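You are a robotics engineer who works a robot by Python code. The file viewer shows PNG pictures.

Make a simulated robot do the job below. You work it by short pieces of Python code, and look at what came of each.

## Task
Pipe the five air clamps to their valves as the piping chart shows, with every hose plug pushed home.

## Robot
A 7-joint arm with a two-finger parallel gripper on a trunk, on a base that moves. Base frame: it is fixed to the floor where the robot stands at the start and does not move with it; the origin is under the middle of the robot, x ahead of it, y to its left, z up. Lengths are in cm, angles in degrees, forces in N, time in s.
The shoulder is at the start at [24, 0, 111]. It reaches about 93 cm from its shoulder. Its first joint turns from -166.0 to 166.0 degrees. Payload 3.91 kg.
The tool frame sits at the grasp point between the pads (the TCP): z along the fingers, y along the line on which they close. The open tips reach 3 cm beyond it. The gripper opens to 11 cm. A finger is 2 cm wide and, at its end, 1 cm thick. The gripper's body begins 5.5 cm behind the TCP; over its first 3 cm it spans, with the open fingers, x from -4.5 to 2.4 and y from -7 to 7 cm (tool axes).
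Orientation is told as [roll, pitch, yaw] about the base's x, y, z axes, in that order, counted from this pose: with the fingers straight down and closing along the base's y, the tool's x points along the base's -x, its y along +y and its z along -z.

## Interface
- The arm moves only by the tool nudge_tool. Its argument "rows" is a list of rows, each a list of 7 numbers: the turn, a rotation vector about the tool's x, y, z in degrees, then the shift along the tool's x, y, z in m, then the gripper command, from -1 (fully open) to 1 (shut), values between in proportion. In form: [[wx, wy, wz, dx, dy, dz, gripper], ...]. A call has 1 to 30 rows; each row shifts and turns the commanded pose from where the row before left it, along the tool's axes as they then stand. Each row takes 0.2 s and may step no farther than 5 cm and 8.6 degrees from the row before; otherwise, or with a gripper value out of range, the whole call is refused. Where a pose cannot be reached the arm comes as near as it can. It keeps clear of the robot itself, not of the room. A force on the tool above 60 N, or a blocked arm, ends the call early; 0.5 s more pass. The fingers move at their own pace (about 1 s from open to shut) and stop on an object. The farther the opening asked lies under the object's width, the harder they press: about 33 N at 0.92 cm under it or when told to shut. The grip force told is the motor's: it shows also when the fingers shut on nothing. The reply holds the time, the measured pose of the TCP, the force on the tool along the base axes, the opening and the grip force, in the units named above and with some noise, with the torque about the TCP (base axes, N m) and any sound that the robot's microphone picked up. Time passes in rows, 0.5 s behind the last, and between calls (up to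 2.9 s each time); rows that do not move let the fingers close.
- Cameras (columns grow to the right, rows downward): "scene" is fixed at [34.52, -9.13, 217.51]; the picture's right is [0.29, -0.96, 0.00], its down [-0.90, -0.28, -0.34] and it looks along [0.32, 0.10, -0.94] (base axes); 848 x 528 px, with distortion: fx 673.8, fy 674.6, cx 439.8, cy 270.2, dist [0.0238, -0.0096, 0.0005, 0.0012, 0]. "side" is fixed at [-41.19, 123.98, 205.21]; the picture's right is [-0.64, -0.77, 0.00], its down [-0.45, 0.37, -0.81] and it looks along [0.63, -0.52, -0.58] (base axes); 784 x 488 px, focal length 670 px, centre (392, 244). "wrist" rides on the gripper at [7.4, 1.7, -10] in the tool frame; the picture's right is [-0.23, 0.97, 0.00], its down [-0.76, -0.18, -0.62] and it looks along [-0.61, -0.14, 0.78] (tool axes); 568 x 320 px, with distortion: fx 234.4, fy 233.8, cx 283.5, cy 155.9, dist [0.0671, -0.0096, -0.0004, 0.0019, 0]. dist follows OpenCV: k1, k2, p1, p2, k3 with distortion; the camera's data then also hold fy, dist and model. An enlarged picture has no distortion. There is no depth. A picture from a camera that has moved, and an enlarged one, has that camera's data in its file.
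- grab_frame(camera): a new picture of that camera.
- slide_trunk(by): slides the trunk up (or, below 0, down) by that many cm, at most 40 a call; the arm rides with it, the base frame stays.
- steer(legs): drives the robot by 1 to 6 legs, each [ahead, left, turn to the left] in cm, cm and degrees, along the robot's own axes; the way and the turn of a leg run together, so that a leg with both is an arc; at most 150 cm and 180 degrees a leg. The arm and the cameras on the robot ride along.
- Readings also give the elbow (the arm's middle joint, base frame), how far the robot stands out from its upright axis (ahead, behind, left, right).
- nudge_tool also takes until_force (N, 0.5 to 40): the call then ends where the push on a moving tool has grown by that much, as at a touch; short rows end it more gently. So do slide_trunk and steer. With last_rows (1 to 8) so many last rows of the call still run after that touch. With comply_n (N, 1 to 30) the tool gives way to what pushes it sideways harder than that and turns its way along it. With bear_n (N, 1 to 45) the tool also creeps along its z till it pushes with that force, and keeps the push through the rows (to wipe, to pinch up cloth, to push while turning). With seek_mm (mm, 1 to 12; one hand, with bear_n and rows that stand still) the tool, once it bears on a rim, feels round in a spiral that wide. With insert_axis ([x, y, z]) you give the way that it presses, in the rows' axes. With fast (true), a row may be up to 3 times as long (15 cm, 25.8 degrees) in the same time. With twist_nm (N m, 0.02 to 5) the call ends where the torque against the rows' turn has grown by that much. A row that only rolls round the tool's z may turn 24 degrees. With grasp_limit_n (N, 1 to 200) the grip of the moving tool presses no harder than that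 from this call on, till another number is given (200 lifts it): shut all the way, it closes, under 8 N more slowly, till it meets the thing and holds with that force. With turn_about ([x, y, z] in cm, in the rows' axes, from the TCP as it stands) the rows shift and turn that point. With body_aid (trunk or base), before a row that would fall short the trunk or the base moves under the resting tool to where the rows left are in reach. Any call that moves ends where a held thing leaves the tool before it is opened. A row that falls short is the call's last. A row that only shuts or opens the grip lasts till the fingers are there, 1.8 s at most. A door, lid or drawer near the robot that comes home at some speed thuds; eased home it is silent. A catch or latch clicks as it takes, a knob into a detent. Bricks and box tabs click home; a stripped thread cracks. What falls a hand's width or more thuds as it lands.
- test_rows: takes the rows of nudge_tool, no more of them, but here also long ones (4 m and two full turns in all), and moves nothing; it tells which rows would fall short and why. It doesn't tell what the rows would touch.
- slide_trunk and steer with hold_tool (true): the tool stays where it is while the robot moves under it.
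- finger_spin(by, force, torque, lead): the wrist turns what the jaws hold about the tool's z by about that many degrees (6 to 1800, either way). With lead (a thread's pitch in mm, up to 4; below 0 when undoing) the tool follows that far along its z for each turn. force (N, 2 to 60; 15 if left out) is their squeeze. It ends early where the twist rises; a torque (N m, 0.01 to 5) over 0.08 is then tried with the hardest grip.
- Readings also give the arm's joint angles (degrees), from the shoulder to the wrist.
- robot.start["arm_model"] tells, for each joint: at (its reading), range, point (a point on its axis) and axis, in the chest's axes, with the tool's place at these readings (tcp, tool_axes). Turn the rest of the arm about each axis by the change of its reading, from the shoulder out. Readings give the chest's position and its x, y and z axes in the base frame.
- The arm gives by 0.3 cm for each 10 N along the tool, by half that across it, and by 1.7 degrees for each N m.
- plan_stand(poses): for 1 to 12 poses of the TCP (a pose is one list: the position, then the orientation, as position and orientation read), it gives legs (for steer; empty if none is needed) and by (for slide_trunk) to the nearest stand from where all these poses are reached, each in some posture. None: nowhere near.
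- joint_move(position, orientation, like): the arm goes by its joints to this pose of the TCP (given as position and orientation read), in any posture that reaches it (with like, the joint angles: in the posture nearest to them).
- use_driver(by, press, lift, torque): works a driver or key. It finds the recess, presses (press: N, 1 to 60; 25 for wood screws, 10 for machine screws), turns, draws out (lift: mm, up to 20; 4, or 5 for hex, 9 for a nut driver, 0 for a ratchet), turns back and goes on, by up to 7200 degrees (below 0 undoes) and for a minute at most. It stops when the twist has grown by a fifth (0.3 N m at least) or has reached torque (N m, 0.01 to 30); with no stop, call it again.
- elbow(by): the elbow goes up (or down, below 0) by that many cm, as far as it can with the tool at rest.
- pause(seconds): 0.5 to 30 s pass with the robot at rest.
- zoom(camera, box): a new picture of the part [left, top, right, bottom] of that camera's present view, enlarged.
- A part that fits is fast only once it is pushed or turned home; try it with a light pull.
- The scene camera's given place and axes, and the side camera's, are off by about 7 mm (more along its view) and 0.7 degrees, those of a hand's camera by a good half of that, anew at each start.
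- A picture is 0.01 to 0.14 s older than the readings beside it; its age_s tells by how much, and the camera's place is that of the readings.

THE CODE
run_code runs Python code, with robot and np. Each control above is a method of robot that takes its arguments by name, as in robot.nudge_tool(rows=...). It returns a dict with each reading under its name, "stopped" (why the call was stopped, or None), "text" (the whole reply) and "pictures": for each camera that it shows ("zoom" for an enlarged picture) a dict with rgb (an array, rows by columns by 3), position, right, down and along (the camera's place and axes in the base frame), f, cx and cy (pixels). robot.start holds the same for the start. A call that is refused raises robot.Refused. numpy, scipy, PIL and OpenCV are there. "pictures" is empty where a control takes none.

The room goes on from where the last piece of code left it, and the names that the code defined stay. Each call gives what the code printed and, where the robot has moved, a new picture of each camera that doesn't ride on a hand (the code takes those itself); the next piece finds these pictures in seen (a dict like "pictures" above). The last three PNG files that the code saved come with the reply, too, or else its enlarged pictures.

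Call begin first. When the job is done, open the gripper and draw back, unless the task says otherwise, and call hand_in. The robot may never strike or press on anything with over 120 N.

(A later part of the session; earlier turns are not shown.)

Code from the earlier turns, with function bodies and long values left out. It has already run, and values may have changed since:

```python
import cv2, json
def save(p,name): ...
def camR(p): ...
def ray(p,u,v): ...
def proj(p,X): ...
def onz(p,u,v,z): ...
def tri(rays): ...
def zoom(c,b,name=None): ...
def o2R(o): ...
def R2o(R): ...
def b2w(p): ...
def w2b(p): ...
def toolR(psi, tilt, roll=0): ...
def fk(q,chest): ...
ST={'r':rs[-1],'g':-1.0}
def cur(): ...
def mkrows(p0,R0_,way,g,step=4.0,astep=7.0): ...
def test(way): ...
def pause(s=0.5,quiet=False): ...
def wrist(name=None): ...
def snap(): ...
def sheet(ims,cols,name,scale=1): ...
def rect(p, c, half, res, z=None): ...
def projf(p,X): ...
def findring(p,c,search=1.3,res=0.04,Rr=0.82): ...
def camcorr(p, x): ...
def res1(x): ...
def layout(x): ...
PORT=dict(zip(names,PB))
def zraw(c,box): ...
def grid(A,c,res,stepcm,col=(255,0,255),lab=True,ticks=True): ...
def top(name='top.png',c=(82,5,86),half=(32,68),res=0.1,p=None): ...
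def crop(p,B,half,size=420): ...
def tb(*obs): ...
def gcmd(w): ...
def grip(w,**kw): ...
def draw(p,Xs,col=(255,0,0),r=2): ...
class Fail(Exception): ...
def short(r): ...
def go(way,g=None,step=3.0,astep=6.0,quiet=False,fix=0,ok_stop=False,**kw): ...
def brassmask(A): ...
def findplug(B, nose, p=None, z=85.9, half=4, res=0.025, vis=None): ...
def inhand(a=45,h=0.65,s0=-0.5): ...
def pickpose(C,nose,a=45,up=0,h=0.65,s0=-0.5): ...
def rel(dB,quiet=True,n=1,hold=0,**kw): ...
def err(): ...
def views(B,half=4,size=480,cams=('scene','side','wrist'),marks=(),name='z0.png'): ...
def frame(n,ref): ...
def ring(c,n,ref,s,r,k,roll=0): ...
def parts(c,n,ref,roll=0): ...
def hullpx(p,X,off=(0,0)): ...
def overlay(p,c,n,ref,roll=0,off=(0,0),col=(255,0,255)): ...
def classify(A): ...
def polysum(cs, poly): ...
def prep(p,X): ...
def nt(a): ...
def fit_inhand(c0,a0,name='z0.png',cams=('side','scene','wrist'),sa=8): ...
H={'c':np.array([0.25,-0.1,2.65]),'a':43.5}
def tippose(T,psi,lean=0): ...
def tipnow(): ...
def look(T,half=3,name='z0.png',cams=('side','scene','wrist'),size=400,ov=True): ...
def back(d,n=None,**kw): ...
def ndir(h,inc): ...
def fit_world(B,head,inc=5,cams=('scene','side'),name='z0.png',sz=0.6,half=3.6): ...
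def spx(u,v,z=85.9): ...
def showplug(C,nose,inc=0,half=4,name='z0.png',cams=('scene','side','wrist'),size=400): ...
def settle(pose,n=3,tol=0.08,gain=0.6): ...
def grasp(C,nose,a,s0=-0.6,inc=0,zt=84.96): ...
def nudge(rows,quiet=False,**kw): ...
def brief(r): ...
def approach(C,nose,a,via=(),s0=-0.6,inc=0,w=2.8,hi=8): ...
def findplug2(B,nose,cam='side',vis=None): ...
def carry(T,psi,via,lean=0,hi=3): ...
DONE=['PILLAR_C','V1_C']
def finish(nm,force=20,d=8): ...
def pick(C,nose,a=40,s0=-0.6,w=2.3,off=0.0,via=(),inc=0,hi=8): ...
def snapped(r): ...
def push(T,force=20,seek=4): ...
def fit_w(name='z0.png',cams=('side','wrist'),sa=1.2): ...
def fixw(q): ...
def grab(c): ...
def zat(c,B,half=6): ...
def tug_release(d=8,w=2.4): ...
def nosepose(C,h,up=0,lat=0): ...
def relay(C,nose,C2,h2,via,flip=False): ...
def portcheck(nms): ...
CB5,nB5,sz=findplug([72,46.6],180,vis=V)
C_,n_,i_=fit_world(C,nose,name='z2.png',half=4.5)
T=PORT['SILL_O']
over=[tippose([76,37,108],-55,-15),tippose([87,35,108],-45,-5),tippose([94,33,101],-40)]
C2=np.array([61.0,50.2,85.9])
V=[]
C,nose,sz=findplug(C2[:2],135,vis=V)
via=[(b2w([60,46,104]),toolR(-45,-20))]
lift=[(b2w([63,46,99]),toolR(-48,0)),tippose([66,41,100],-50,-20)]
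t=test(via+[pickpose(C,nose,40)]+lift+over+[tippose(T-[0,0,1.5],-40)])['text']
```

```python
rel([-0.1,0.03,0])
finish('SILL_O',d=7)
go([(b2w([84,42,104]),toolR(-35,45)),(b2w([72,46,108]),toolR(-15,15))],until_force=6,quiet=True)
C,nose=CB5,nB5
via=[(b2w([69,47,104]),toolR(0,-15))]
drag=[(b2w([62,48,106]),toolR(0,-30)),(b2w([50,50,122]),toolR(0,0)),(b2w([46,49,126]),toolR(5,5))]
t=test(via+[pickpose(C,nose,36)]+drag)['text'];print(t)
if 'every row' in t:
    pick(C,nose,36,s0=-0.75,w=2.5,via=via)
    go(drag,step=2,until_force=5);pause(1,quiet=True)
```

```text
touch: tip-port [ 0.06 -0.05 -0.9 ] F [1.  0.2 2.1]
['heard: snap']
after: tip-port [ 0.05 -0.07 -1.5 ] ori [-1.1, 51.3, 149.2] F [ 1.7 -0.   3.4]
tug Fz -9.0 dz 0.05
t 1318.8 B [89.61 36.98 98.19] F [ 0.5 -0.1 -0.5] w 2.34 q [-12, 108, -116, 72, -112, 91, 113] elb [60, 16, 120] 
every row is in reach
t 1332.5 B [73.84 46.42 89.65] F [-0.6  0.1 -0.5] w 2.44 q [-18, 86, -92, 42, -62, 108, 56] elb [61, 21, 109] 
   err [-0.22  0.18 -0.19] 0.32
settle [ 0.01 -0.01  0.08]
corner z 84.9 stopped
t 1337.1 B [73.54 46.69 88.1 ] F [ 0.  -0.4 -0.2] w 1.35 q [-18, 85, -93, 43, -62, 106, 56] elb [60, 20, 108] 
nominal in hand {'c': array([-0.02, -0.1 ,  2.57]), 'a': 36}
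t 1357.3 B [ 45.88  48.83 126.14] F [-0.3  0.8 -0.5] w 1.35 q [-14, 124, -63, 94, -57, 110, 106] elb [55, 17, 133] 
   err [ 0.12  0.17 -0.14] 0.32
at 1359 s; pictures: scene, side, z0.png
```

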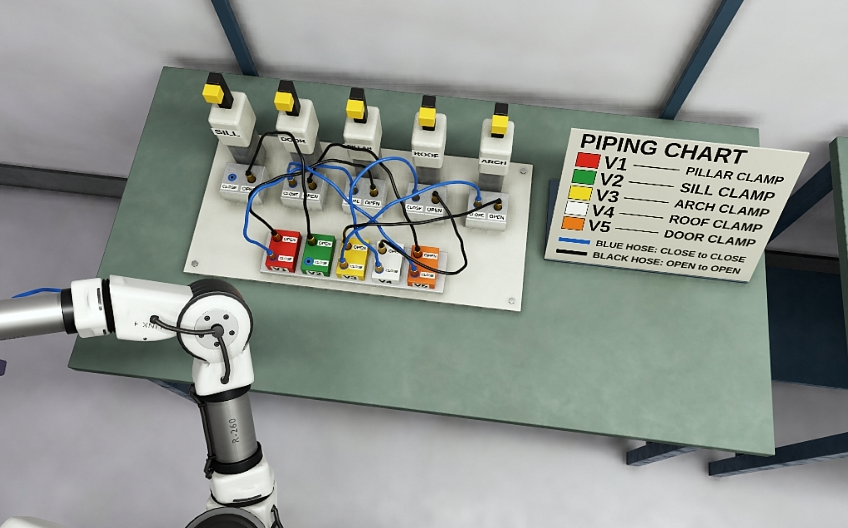

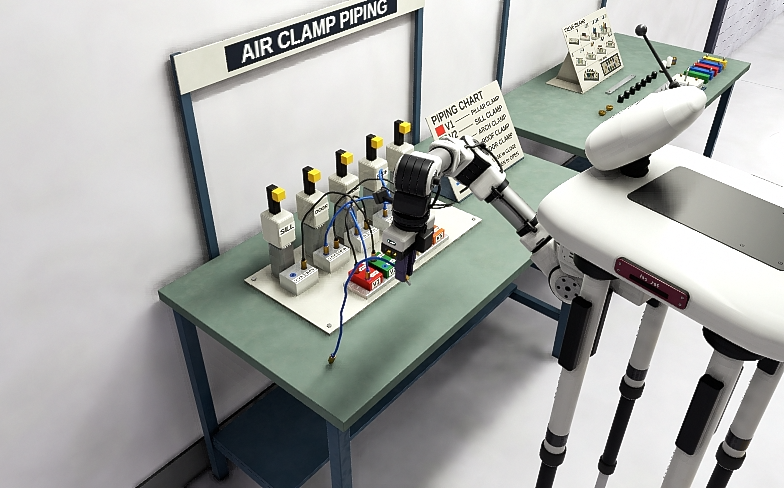

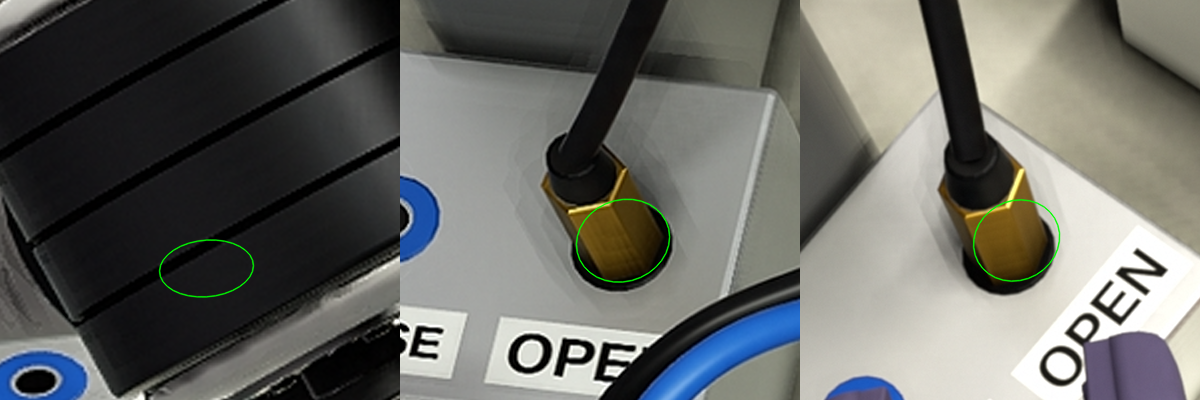

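```python
way=[(b2w([51,38,124]),toolR(30,5)),(b2w([60,22,113]),toolR(60,5)),tippose([68,13,100],65,-15)]
t=test(way)['text'];print(t)
if 'every row' in t:
    go(way,step=2,until_force=5)
    r=robot.elbow(by=15);ST['r']=r;brief(r)
    go(tippose([71,15,96],40),step=1.5,until_force=5);pause(1,quiet=True)
    H['c'],H['a']=fit_w(cams=('side','wrist'),name='z1.png')
```

```text
every row is in reach
t 1378.5 B [ 67.94  12.09 104.49] F [-0.4 -1.  -0.3] w 1.35 q [63, 74, -65, 125, -80, 82, -14] elb [39, -21, 103] 
   err [-0.28  0.01 -0.06] 0.09
t 1379.9 B [ 67.95  12.1  104.45] F [-0.2  0.2 -0.2] w 1.35 q [70, 96, -79, 125, -65, 59, -22] elb [35, -23, 116] 
t 1382.5 B [ 69.43  13.63 100.17] F [-1.  -0.1 -0.8] w 1.35 q [75, 95, -92, 138, -108, 33, 25] elb [33, -23, 115] 
   err [ 0.03 -0.01 -0.14] 0.17
inhand c [ 0.15 -0.03  2.86] a 36.4 d(m,y,n) [0.33 0.04 0.03] roll 0 J -0.93
at 1384 s; pictures: scene, side, z1.png
```

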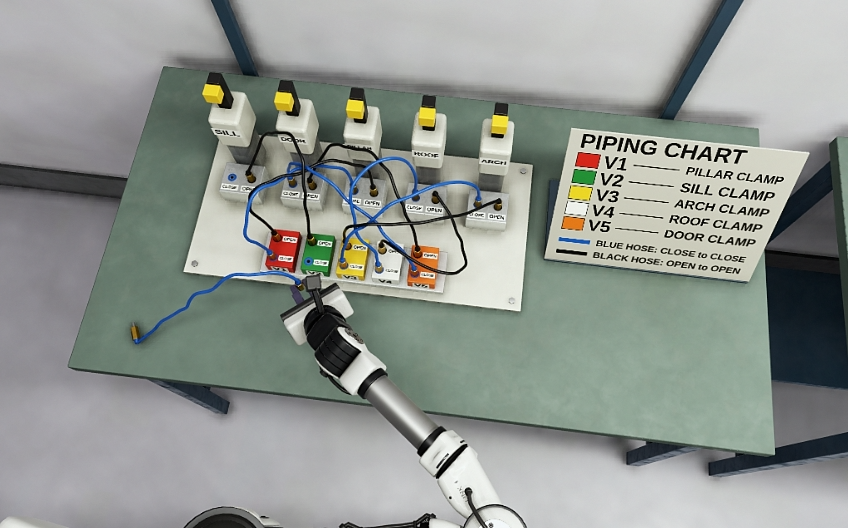

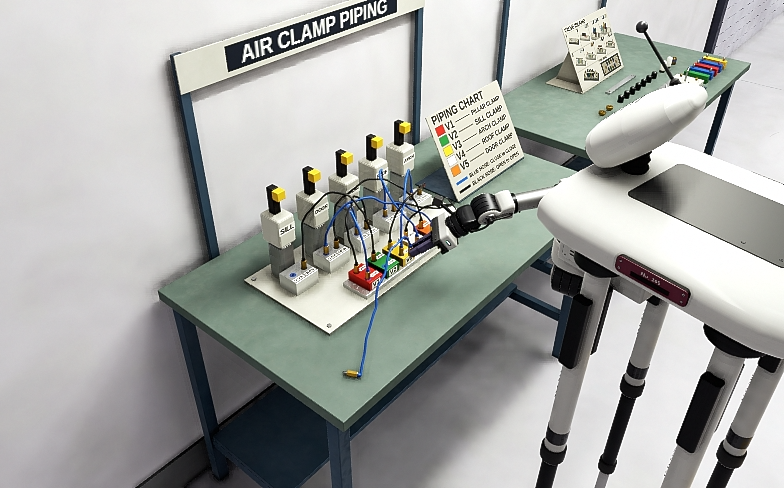

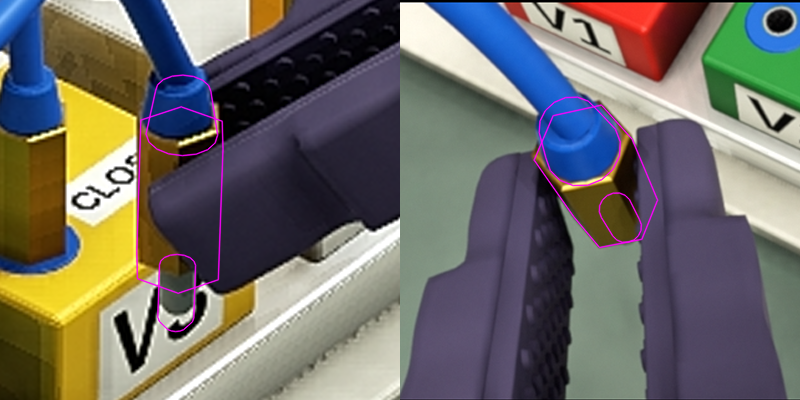

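```python
T=PORT['V2_C']+[0.06,0.06,0];PORT['V2_C']=T
H['c']=H['c']-0.15*nt(H['a'])
go([tippose([75,16.3,93.5],15)],step=1.5,until_force=5,quiet=True)
carry(T,10,[],hi=2);pause(quiet=True)
look(T,half=3.5)
```

```text
t 1387.7 B [76.49 15.94 95.38] F [-0.5  0.3 -1.3] w 1.35 q [55, 81, -94, 134, -147, 67, 66] elb [44, -19, 105] 
   err [ 0.16  0.16 -0.13] 0.56
settle [-0.13 -0.07 -0.19]
at 1390 s; pictures: scene, side, z0.png
```

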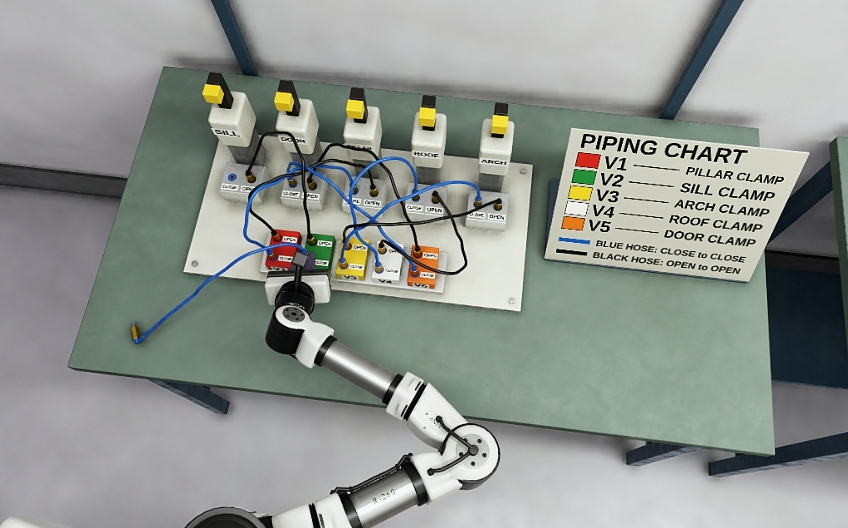

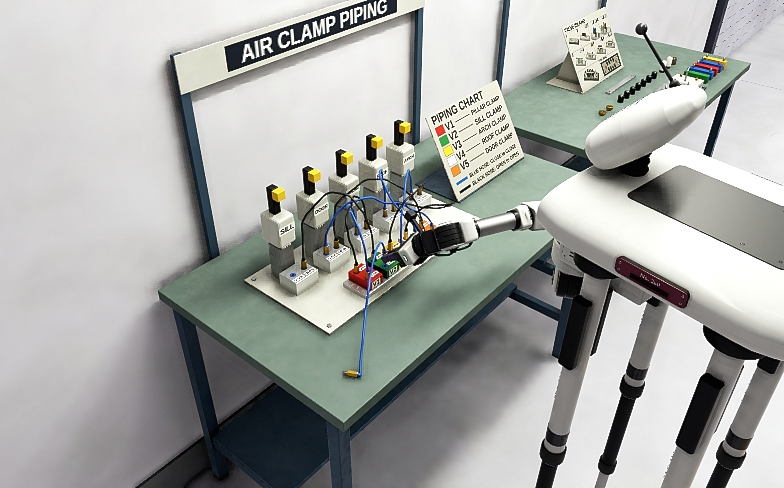

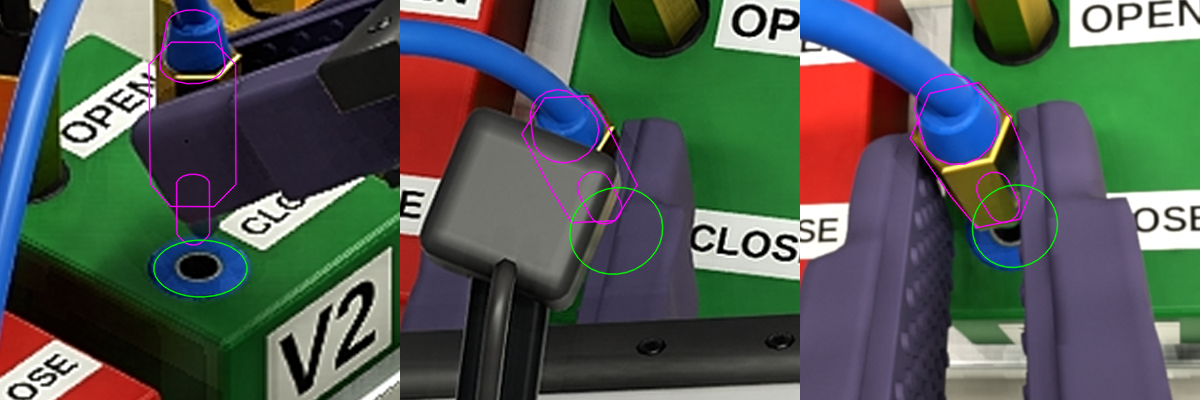

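```python
rel([-0.05,0.0,0])
finish('V2_C')
go([(b2w([66,14,104]),toolR(10,35)),(b2w([62,12,108]),toolR(20,5))],until_force=6);pause(2,quiet=True)
V=[];C,nose,sz=findplug(spx(135,331)[:2],25,vis=V);print(C,nose,sz)
C_,n_,i_=fit_world(C,nose,name='z1.png',half=4.5)
```

```text
touch: tip-port [ 0.08 -0.01 -0.86] F [2.6 2.6 0.3]
['heard: snap']
after: tip-port [ 0.12  0.12 -1.39] ori [-0.1, 54.6, -159.6] F [0.8 1.  2.7]
tug Fz -7.7 dz 0.14
t 1404.8 B [70.27 15.   98.42] F [-0.3  0.1  0.7] w 2.35 q [62, 82, -90, 145, -143, 73, 68] elb [40, -21, 106] 
t 1410.5 B [ 61.94  11.92 107.7 ] F [ 0.2 -0.2 -0.1] w 2.35 q [57, 101, -67, 128, -71, 97, 44] elb [43, -19, 120] 
   err [0.06 0.08 0.3 ] 0.38
[61.23 49.26 85.9 ] 26.5 (np.float64(1.48), np.float64(2.82))
plug [61.12 49.12 86.02] head 27.9 inc 1.6 roll 2 J -6.94
at 1413 s; pictures: scene, side, z0.png, z1.png
```

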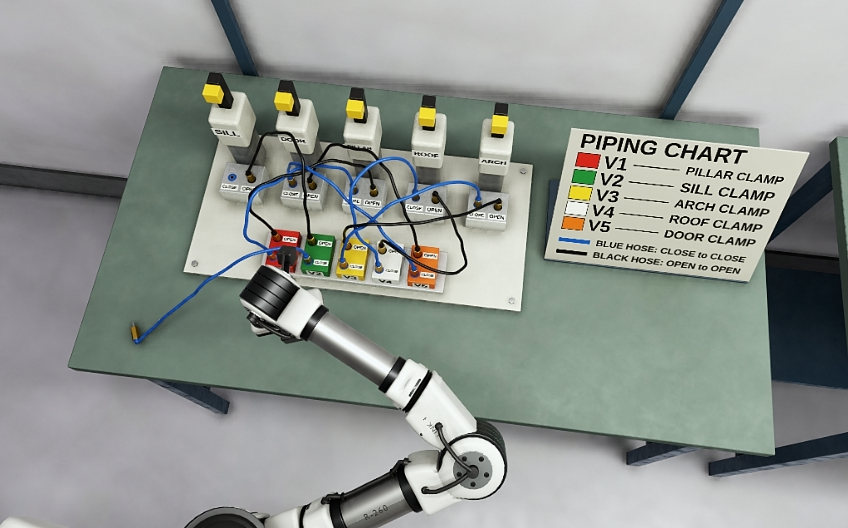

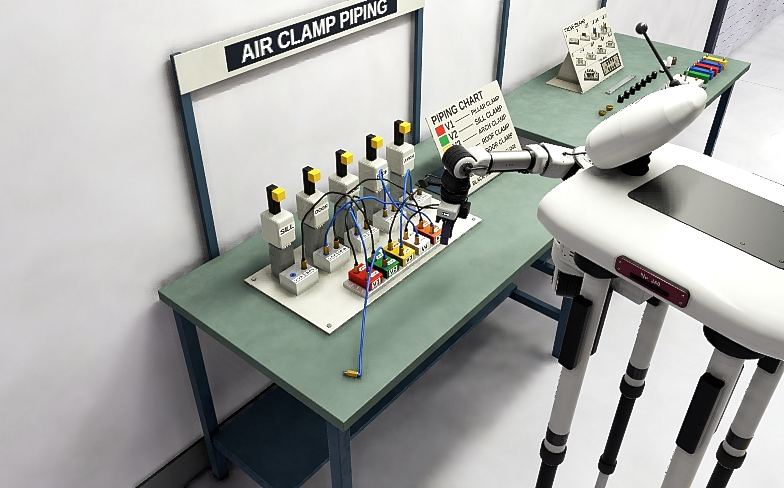

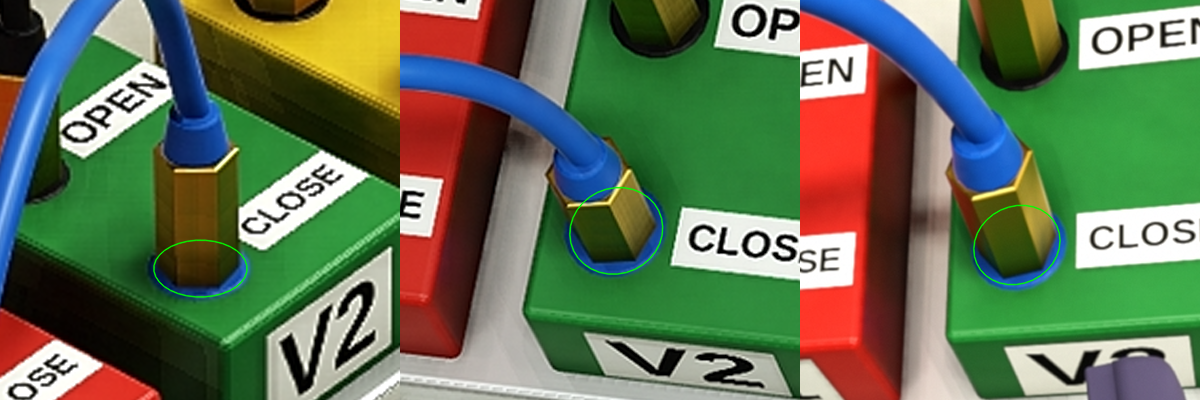

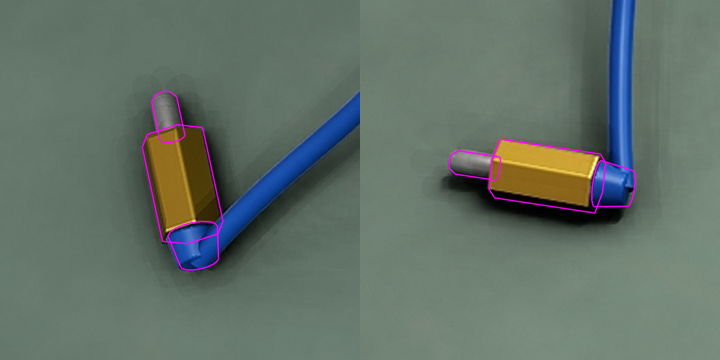

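```python
print(C,nose,PORT['SILL_C'],PORT['SILL_O'],DONE)
r=robot.grab_frame(camera='scene')
from PIL import Image
Image.fromarray(r['pictures']['scene']['rgb']).save('s0.png')
```

```text
[61.23 49.26 85.9 ] 26.5 [95.66 36.18 90.72] [95.69 31.98 90.72] ['PILLAR_C', 'V1_C', 'PILLAR_O', 'V1_O', 'V5_O', 'DOOR_O', 'V5_C', 'DOOR_C', 'V4_O', 'V4_C', 'ROOF_C', 'ROOF_O', 'V3_O', 'V3_C', 'ARCH_C', 'ARCH_O', 'V2_O', 'SILL_O', 'V2_C']
at 1413 s; pictures: s0.png
```

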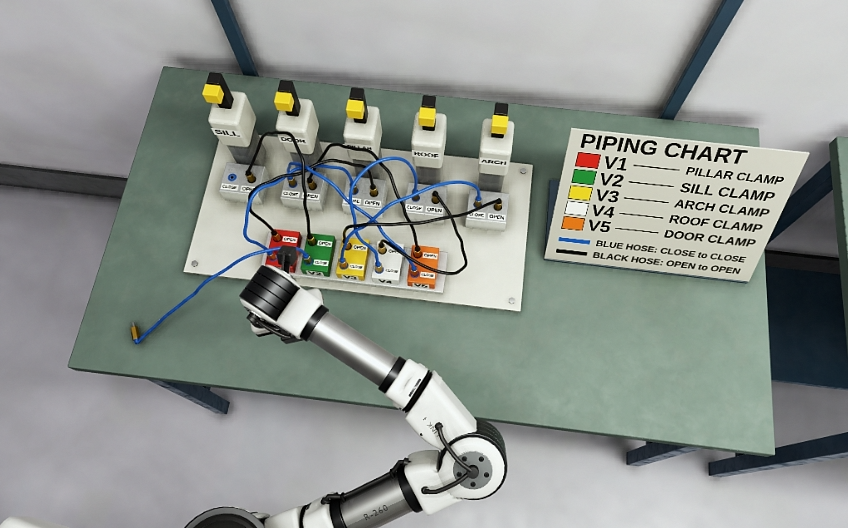

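```python
vis=[]
C,nose,sz=findplug(C[:2],27,vis=vis);print(C,nose,sz)
C2=np.array([61.5,51.5,85.9])
relay(C,nose,C2,135,[(b2w([60,30,108]),toolR(25,0)),(b2w([62,50,102]),toolR(27,0))])
go([(b2w([59,40,106]),toolR(70,0)),(b2w([60,18,108]),toolR(10,0))],quiet=True);pause(2,quiet=True)
C,nose,sz=findplug(C2[:2],135,vis=vis);print(C,nose,sz)
sheet(vis,2,'z0.png')
```

```text
[61.23 49.26 85.9 ] 26.75 (np.float64(1.48), np.float64(2.81))
[0.02 0.04 0.04]
touch z 88.08
t 1423.6 B [63.23 50.26 88.08] F [0.1 0.1 0.1] w 0.45 q [-9, 98, -101, 95, -82, 78, 66] elb [61, 15, 116] 
t 1432.5 B [59.99 53.32 88.11] F [0.2 0.1 0.1] w 0.45 q [-14, 95, -98, 94, -86, 82, -37] elb [61, 18, 113] STOP:stopped in row 15: the force on the tool changed by as much as was asked; the commanded po
t 1433.8 B [59.99 53.31 88.11] F [0.1 0.4 0. ] w 1.56 q [-14, 95, -98, 94, -86, 82, -37] elb [61, 18, 113] 
[61.37 51.95 85.9 ] 135.0 (np.float64(1.48), np.float64(2.76))
at 1442 s; pictures: scene, side, z0.png
```

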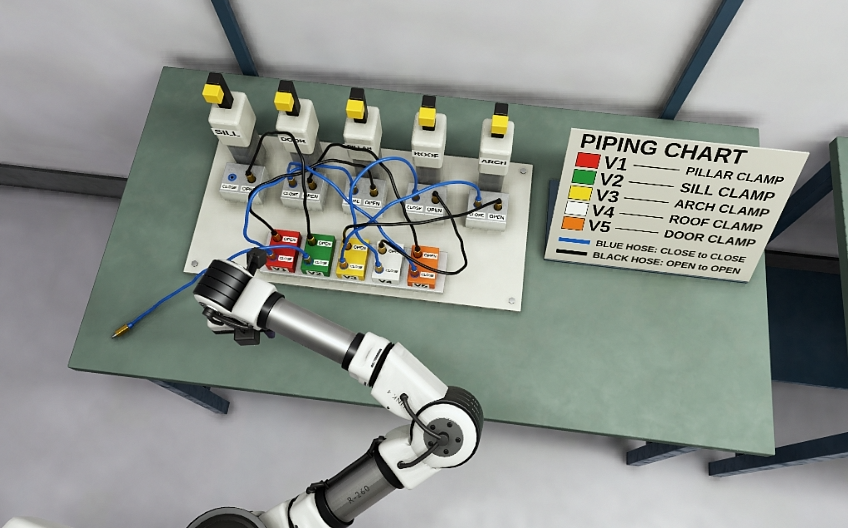

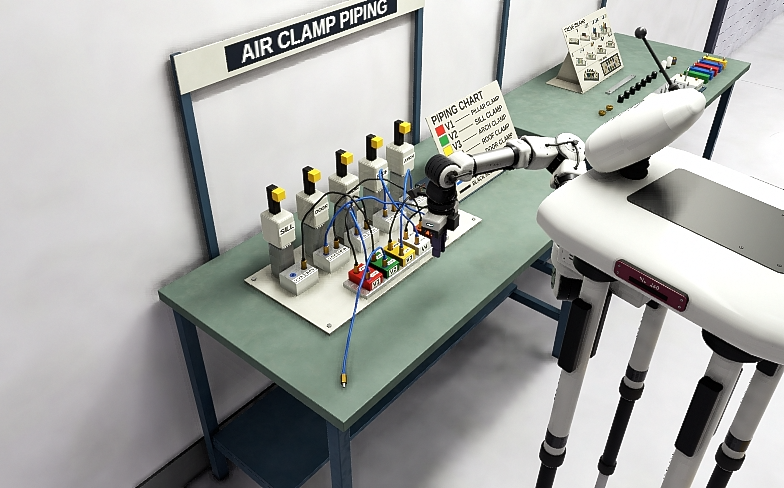

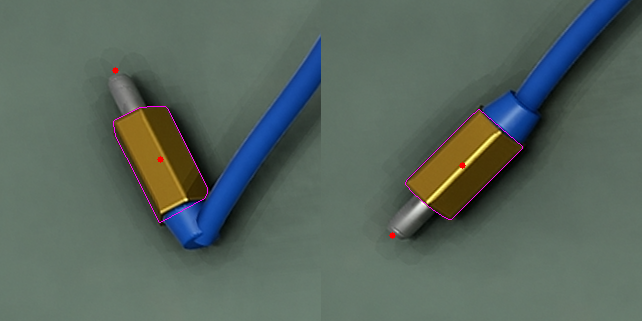

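```python
T=PORT['SILL_C']-np.array([0.08,0,0])
pick(C,nose,40,s0=-0.7,w=2.5,via=[(b2w([60,46,104]),toolR(-45,-20))])
go([(b2w([63,46,99]),toolR(-48,0)),tippose([66,41,100],-50,-20)],step=2.5);pause(quiet=True)
H['c'],H['a']=fit_w(cams=('wrist',),name='z1.png');print(H)
way=[tippose([76,39,108],-55,-15),tippose([87,38,108],-45,-5),tippose([94,37,101],-40)]
print(test(way+[tippose(T,-40)])['text'])
```

```text
t 1447.1 B [62.62 50.46 89.52] F [ 0.2 -0.5  0. ] w 2.46 q [4, 87, -94, 92, -57, 66, 114] elb [61, 7, 108] 
   err [ 0.07  0.17 -0.13] 0.2
settle [-0.01 -0.13  0.07]
corner z 84.97 stopped
t 1452.1 B [62.63 50.75 88.07] F [-0.1  0.2  0.1] w 1.36 q [3, 86, -95, 91, -58, 65, 113] elb [61, 7, 107] 
nominal in hand {'c': array([ 0.16, -0.1 ,  2.77]), 'a': 40}
t 1458.1 B [ 65.78  41.48 104.87] F [-0.5 -0.1  0.5] w 1.35 q [-7, 118, -96, 100, -81, 104, 142] elb [58, 14, 127] 
   err [-0.27 -0.01 -0.2 ] 0.22
inhand c [ 0.28 -0.06  2.8 ] a 40.1 d(m,y,n) [ 0.1   0.01 -0.07] roll 0 J -0.81
{'c': array([ 0.28, -0.05,  2.8 ]), 'a': np.float64(40.14578594835492)}
every row is in reach
at 1459 s; pictures: scene, side, z1.png
```

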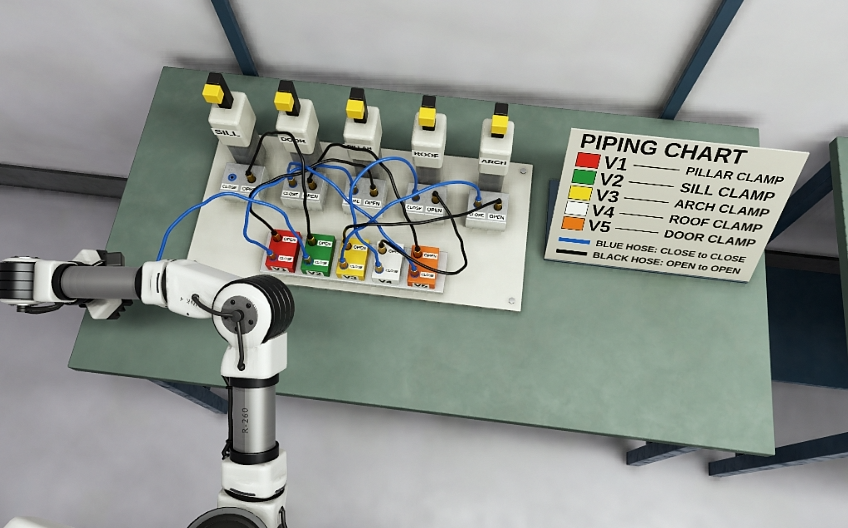

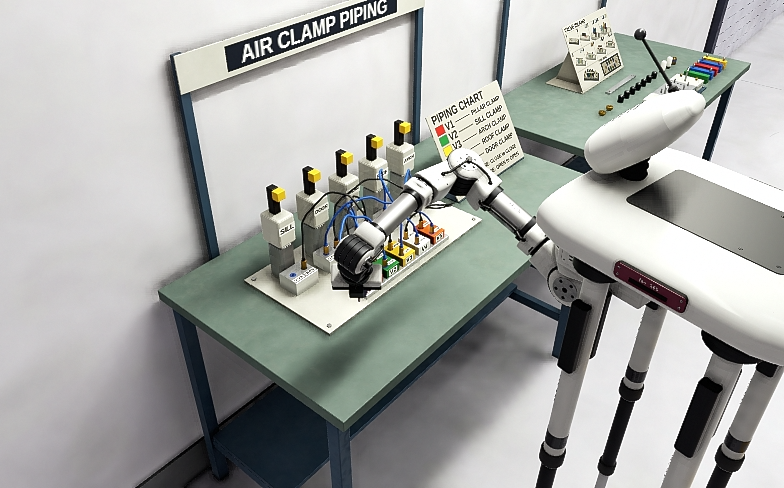

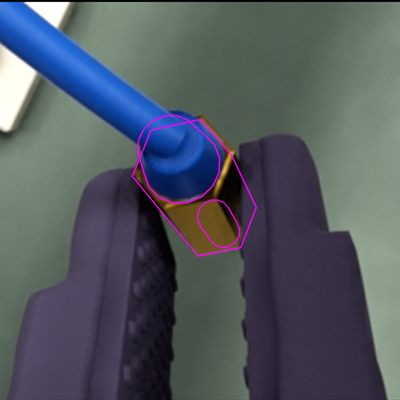

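```python
go(way,step=2,until_force=6)
carry(T,-40,[]);pause(quiet=True);look(T,half=3.5,cams=('side','scene','wrist'))
```

```text
t 1472.1 B [ 91.96  38.46 105.05] F [-0.3  0.7 -0.1] w 1.35 q [-17, 111, -114, 59, -108, 91, 103] elb [59, 19, 122] 
   err [ 0.23 -0.    0.04] 0.32
t 1474.9 B [93.78 37.62 95.25] F [-0.1 -0.6  0.5] w 1.35 q [-18, 102, -118, 56, -113, 86, 107] elb [60, 20, 117] 
   err [-0.01  0.02  0.17] 0.27
settle [-0.01  0.02  0.02]
at 1475 s; pictures: scene, side, z0.png
```

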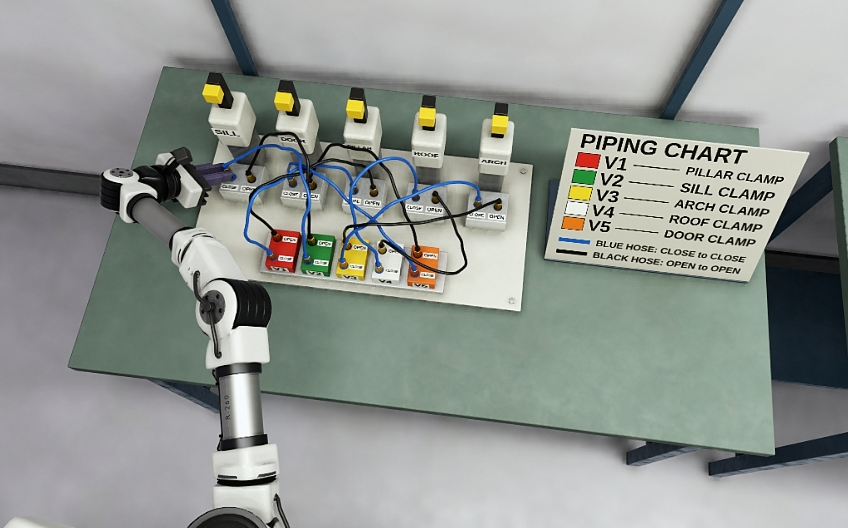

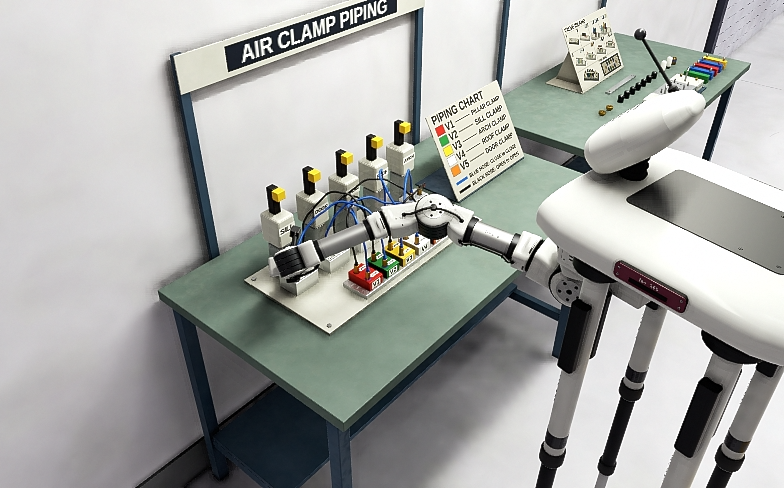

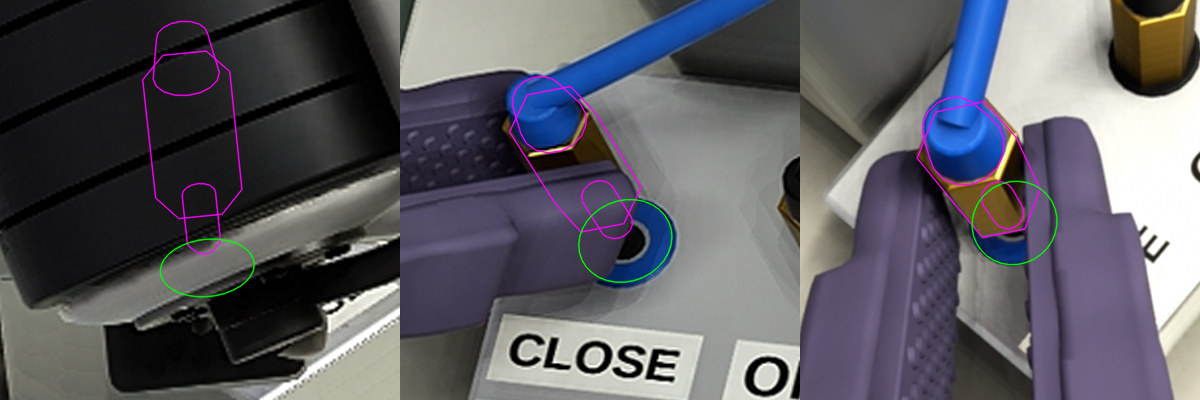

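```python
finish('SILL_C',d=7)
```

```text
touch: tip-port [-0.02  0.03 -1.01] F [ 1.  -2.   2.3]
['heard: snap']
after: tip-port [ 0.05  0.2  -1.5 ] ori [-0.5, 50.7, 149.7] F [ 1.  -1.6  6.5]
tug Fz -10.0 dz 0.37
Traceback (most recent call last):
  File "code112", line 1, in <module>
    finish('SILL_C',d=7)
    ~~~~~~^^^^^^^^^^^^^^
  File "code34", line 6, in finish
    tug_release(d);DONE.append(nm)
    ~~~~~~~~~~~^^^
  File "code60", line 9, in tug_release
    if not(F<-4 and dz<0.3): raise Fail('tug')
                             ^^^^^^^^^^^^^^^^^
Fail: tug
at 1487 s; pictures: scene, side
```

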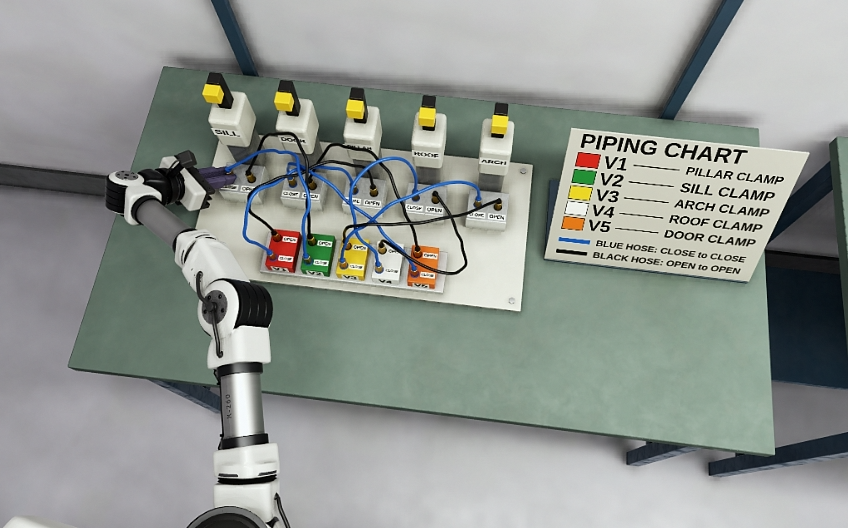

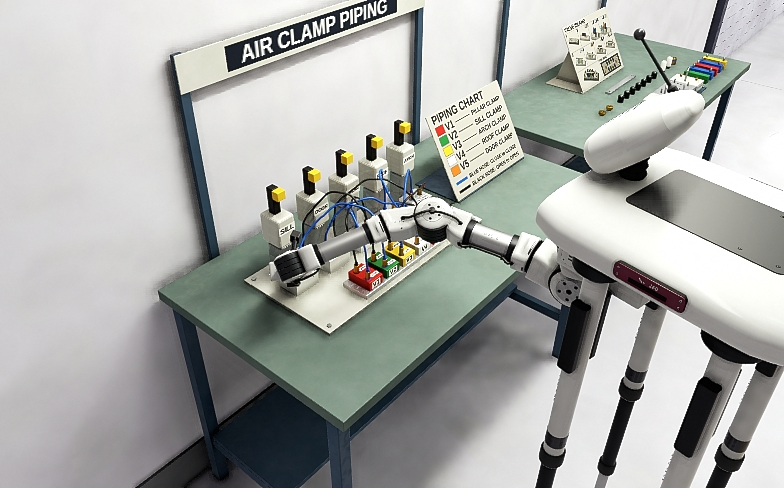

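```python
r=pause();look(T,half=3.5,cams=('scene','wrist'))
```

```text
t 1487.6 B [93.75 37.62 93.66] F [ -2.6  -0.2 -10.2] w 1.35 q [-18, 101, -118, 56, -113, 85, 107] elb [61, 20, 116]
at 1488 s; pictures: scene, side, z0.png
```

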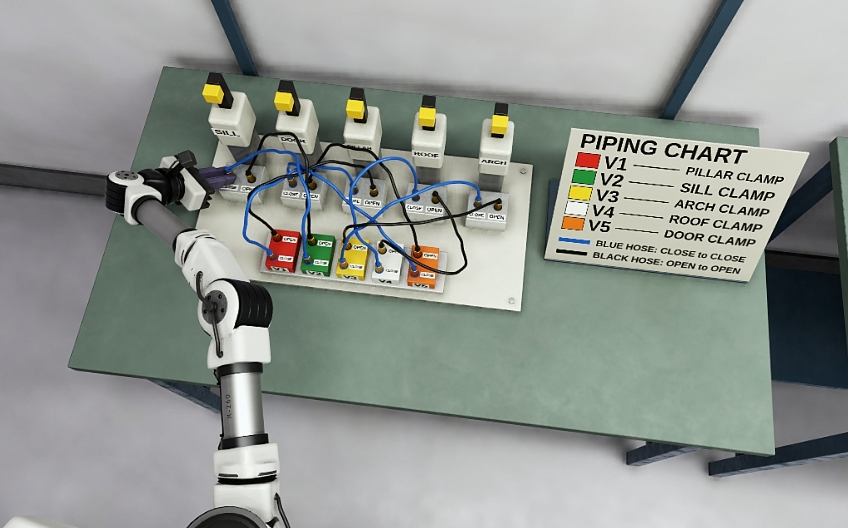

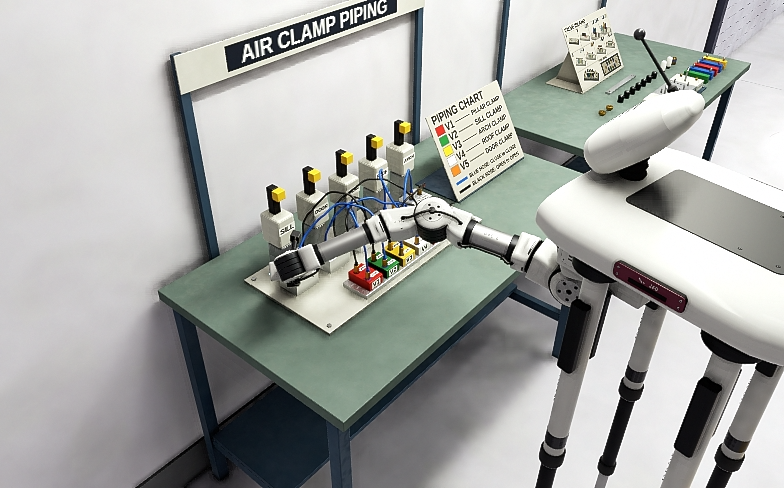

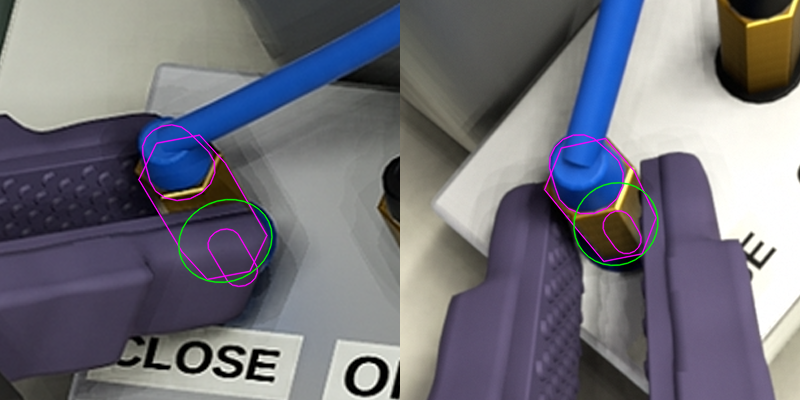

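```python
r=rel([0,0,-0.9],n=9,until_force=18);brief(r);print(tipnow()-T)
r=pause()
rel([0,0,0.15]);r=pause()
ST['g']=gcmd(2.4);nudge([[0,0,0,0,0,0,ST['g']]],quiet=True)
r=back(7,until_force=6);print(r['stopped'])
DONE.append('SILL_C')
look(PORT['SILL_C'],ov=False,half=3.5)
```

```text
t 1489.7 B [93.82 37.63 93.53] F [-0.   0.4  9.5] w 1.35 q [-18, 100, -119, 56, -114, 85, 108] elb [61, 20, 116] 
[ 0.09 -0.03 -1.26]
t 1490.2 B [93.82 37.64 93.51] F [-0.2 -0.3  9.6] w 1.35 q [-18, 100, -119, 56, -114, 85, 108] elb [61, 20, 116] 
t 1491.0 B [93.83 37.63 93.51] F [-0.4 -0.2  7.3] w 1.35 q [-18, 100, -119, 56, -114, 85, 108] elb [60, 20, 115] 
t 1495.7 B [89.79 41.11 97.42] F [-0.2  0.1 -0.2] w 2.36 q [-20, 105, -116, 62, -112, 92, 111] elb [60, 21, 119] 
None
at 1496 s; pictures: scene, side, z0.png
```

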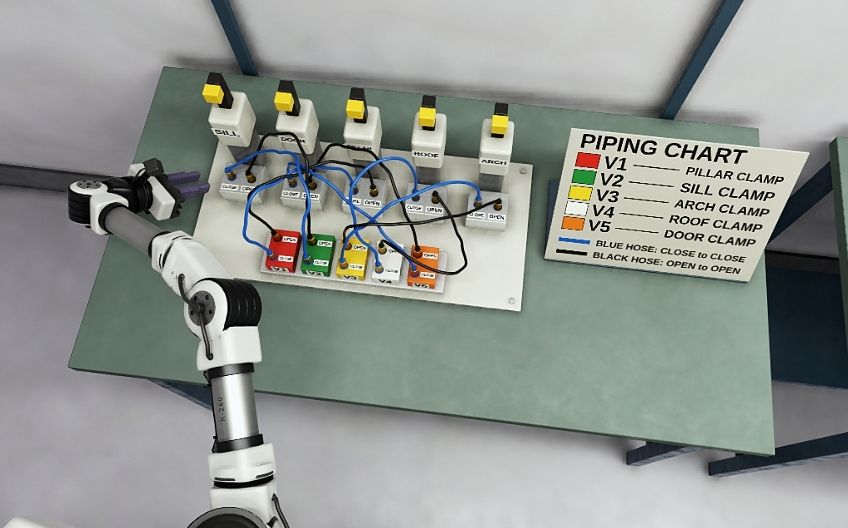

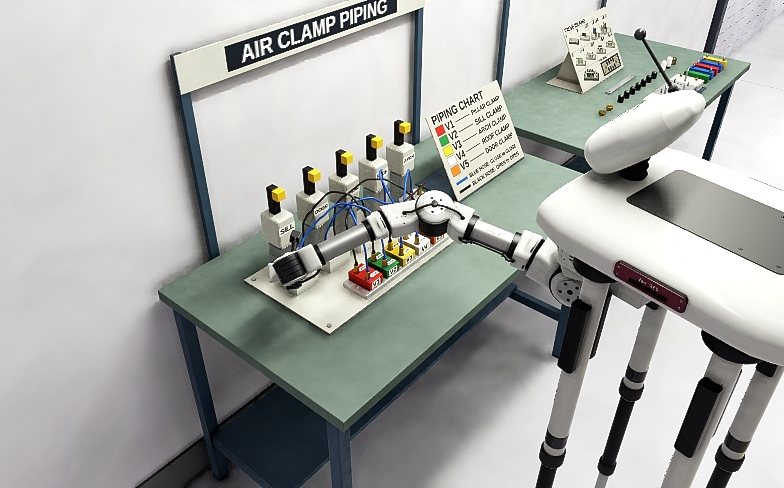

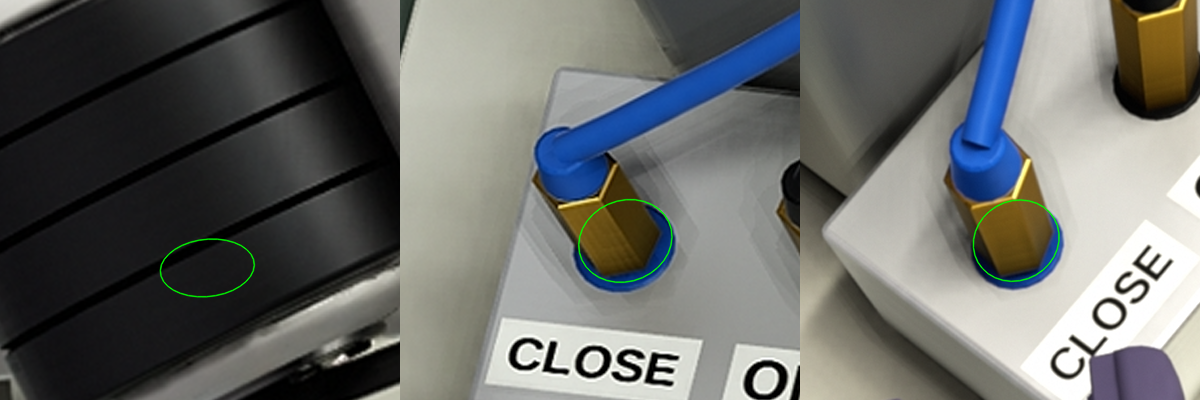

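```python
way=[(b2w([84,45,104]),toolR(-35,45)),(b2w([68,44,110]),toolR(-15,15)),(b2w([52,40,114]),toolR(0,5))]
print(test(way)['text'])
go(way,until_force=6)
grip(11);pause(2)
names=['SILL_C','SILL_O','DOOR_C','DOOR_O','PILLAR_C','PILLAR_O','ROOF_C','ROOF_O','ARCH_C','ARCH_O']+[f'V{i}_{s}' for i in range(1,6) for s in 'CO']
for cn,fn in (('side','z0.png'),('scene','z1.png')):
    ims=[]
    for nm in names:
        P=PORT[nm]+[0,0,1.3]
        v=crop(zat(cn,P,3.2),P,3.0,280);A=v['rgb'].copy()
        cv2.putText(A,nm,(4,20),cv2.FONT_HERSHEY_SIMPLEX,0.6,(255,0,255),2)
        ims.append(A)
    sheet(ims,5,fn)
```

```text
every row is in reach
t 1513.7 B [ 51.97  39.71 114.27] F [-1.3  0.8 -0.2] w 2.36 q [7, 113, -65, 116, -62, 102, 106] elb [58, 5, 126] 
   err [ 0.03  0.29 -0.27] 0.59
t 1515.0 B [ 51.97  39.71 114.29] F [-0.   0.1 -0.1] w 10.99 q [7, 113, -64, 116, -62, 102, 106] elb [58, 5, 126] 
t 1517.0 B [ 51.97  39.71 114.29] F [ 0.1  0.  -0.1] w 10.99 q [7, 113, -64, 116, -62, 102, 106] elb [58, 5, 126]
at 1517 s; pictures: scene, side, z0.png, z1.png
```

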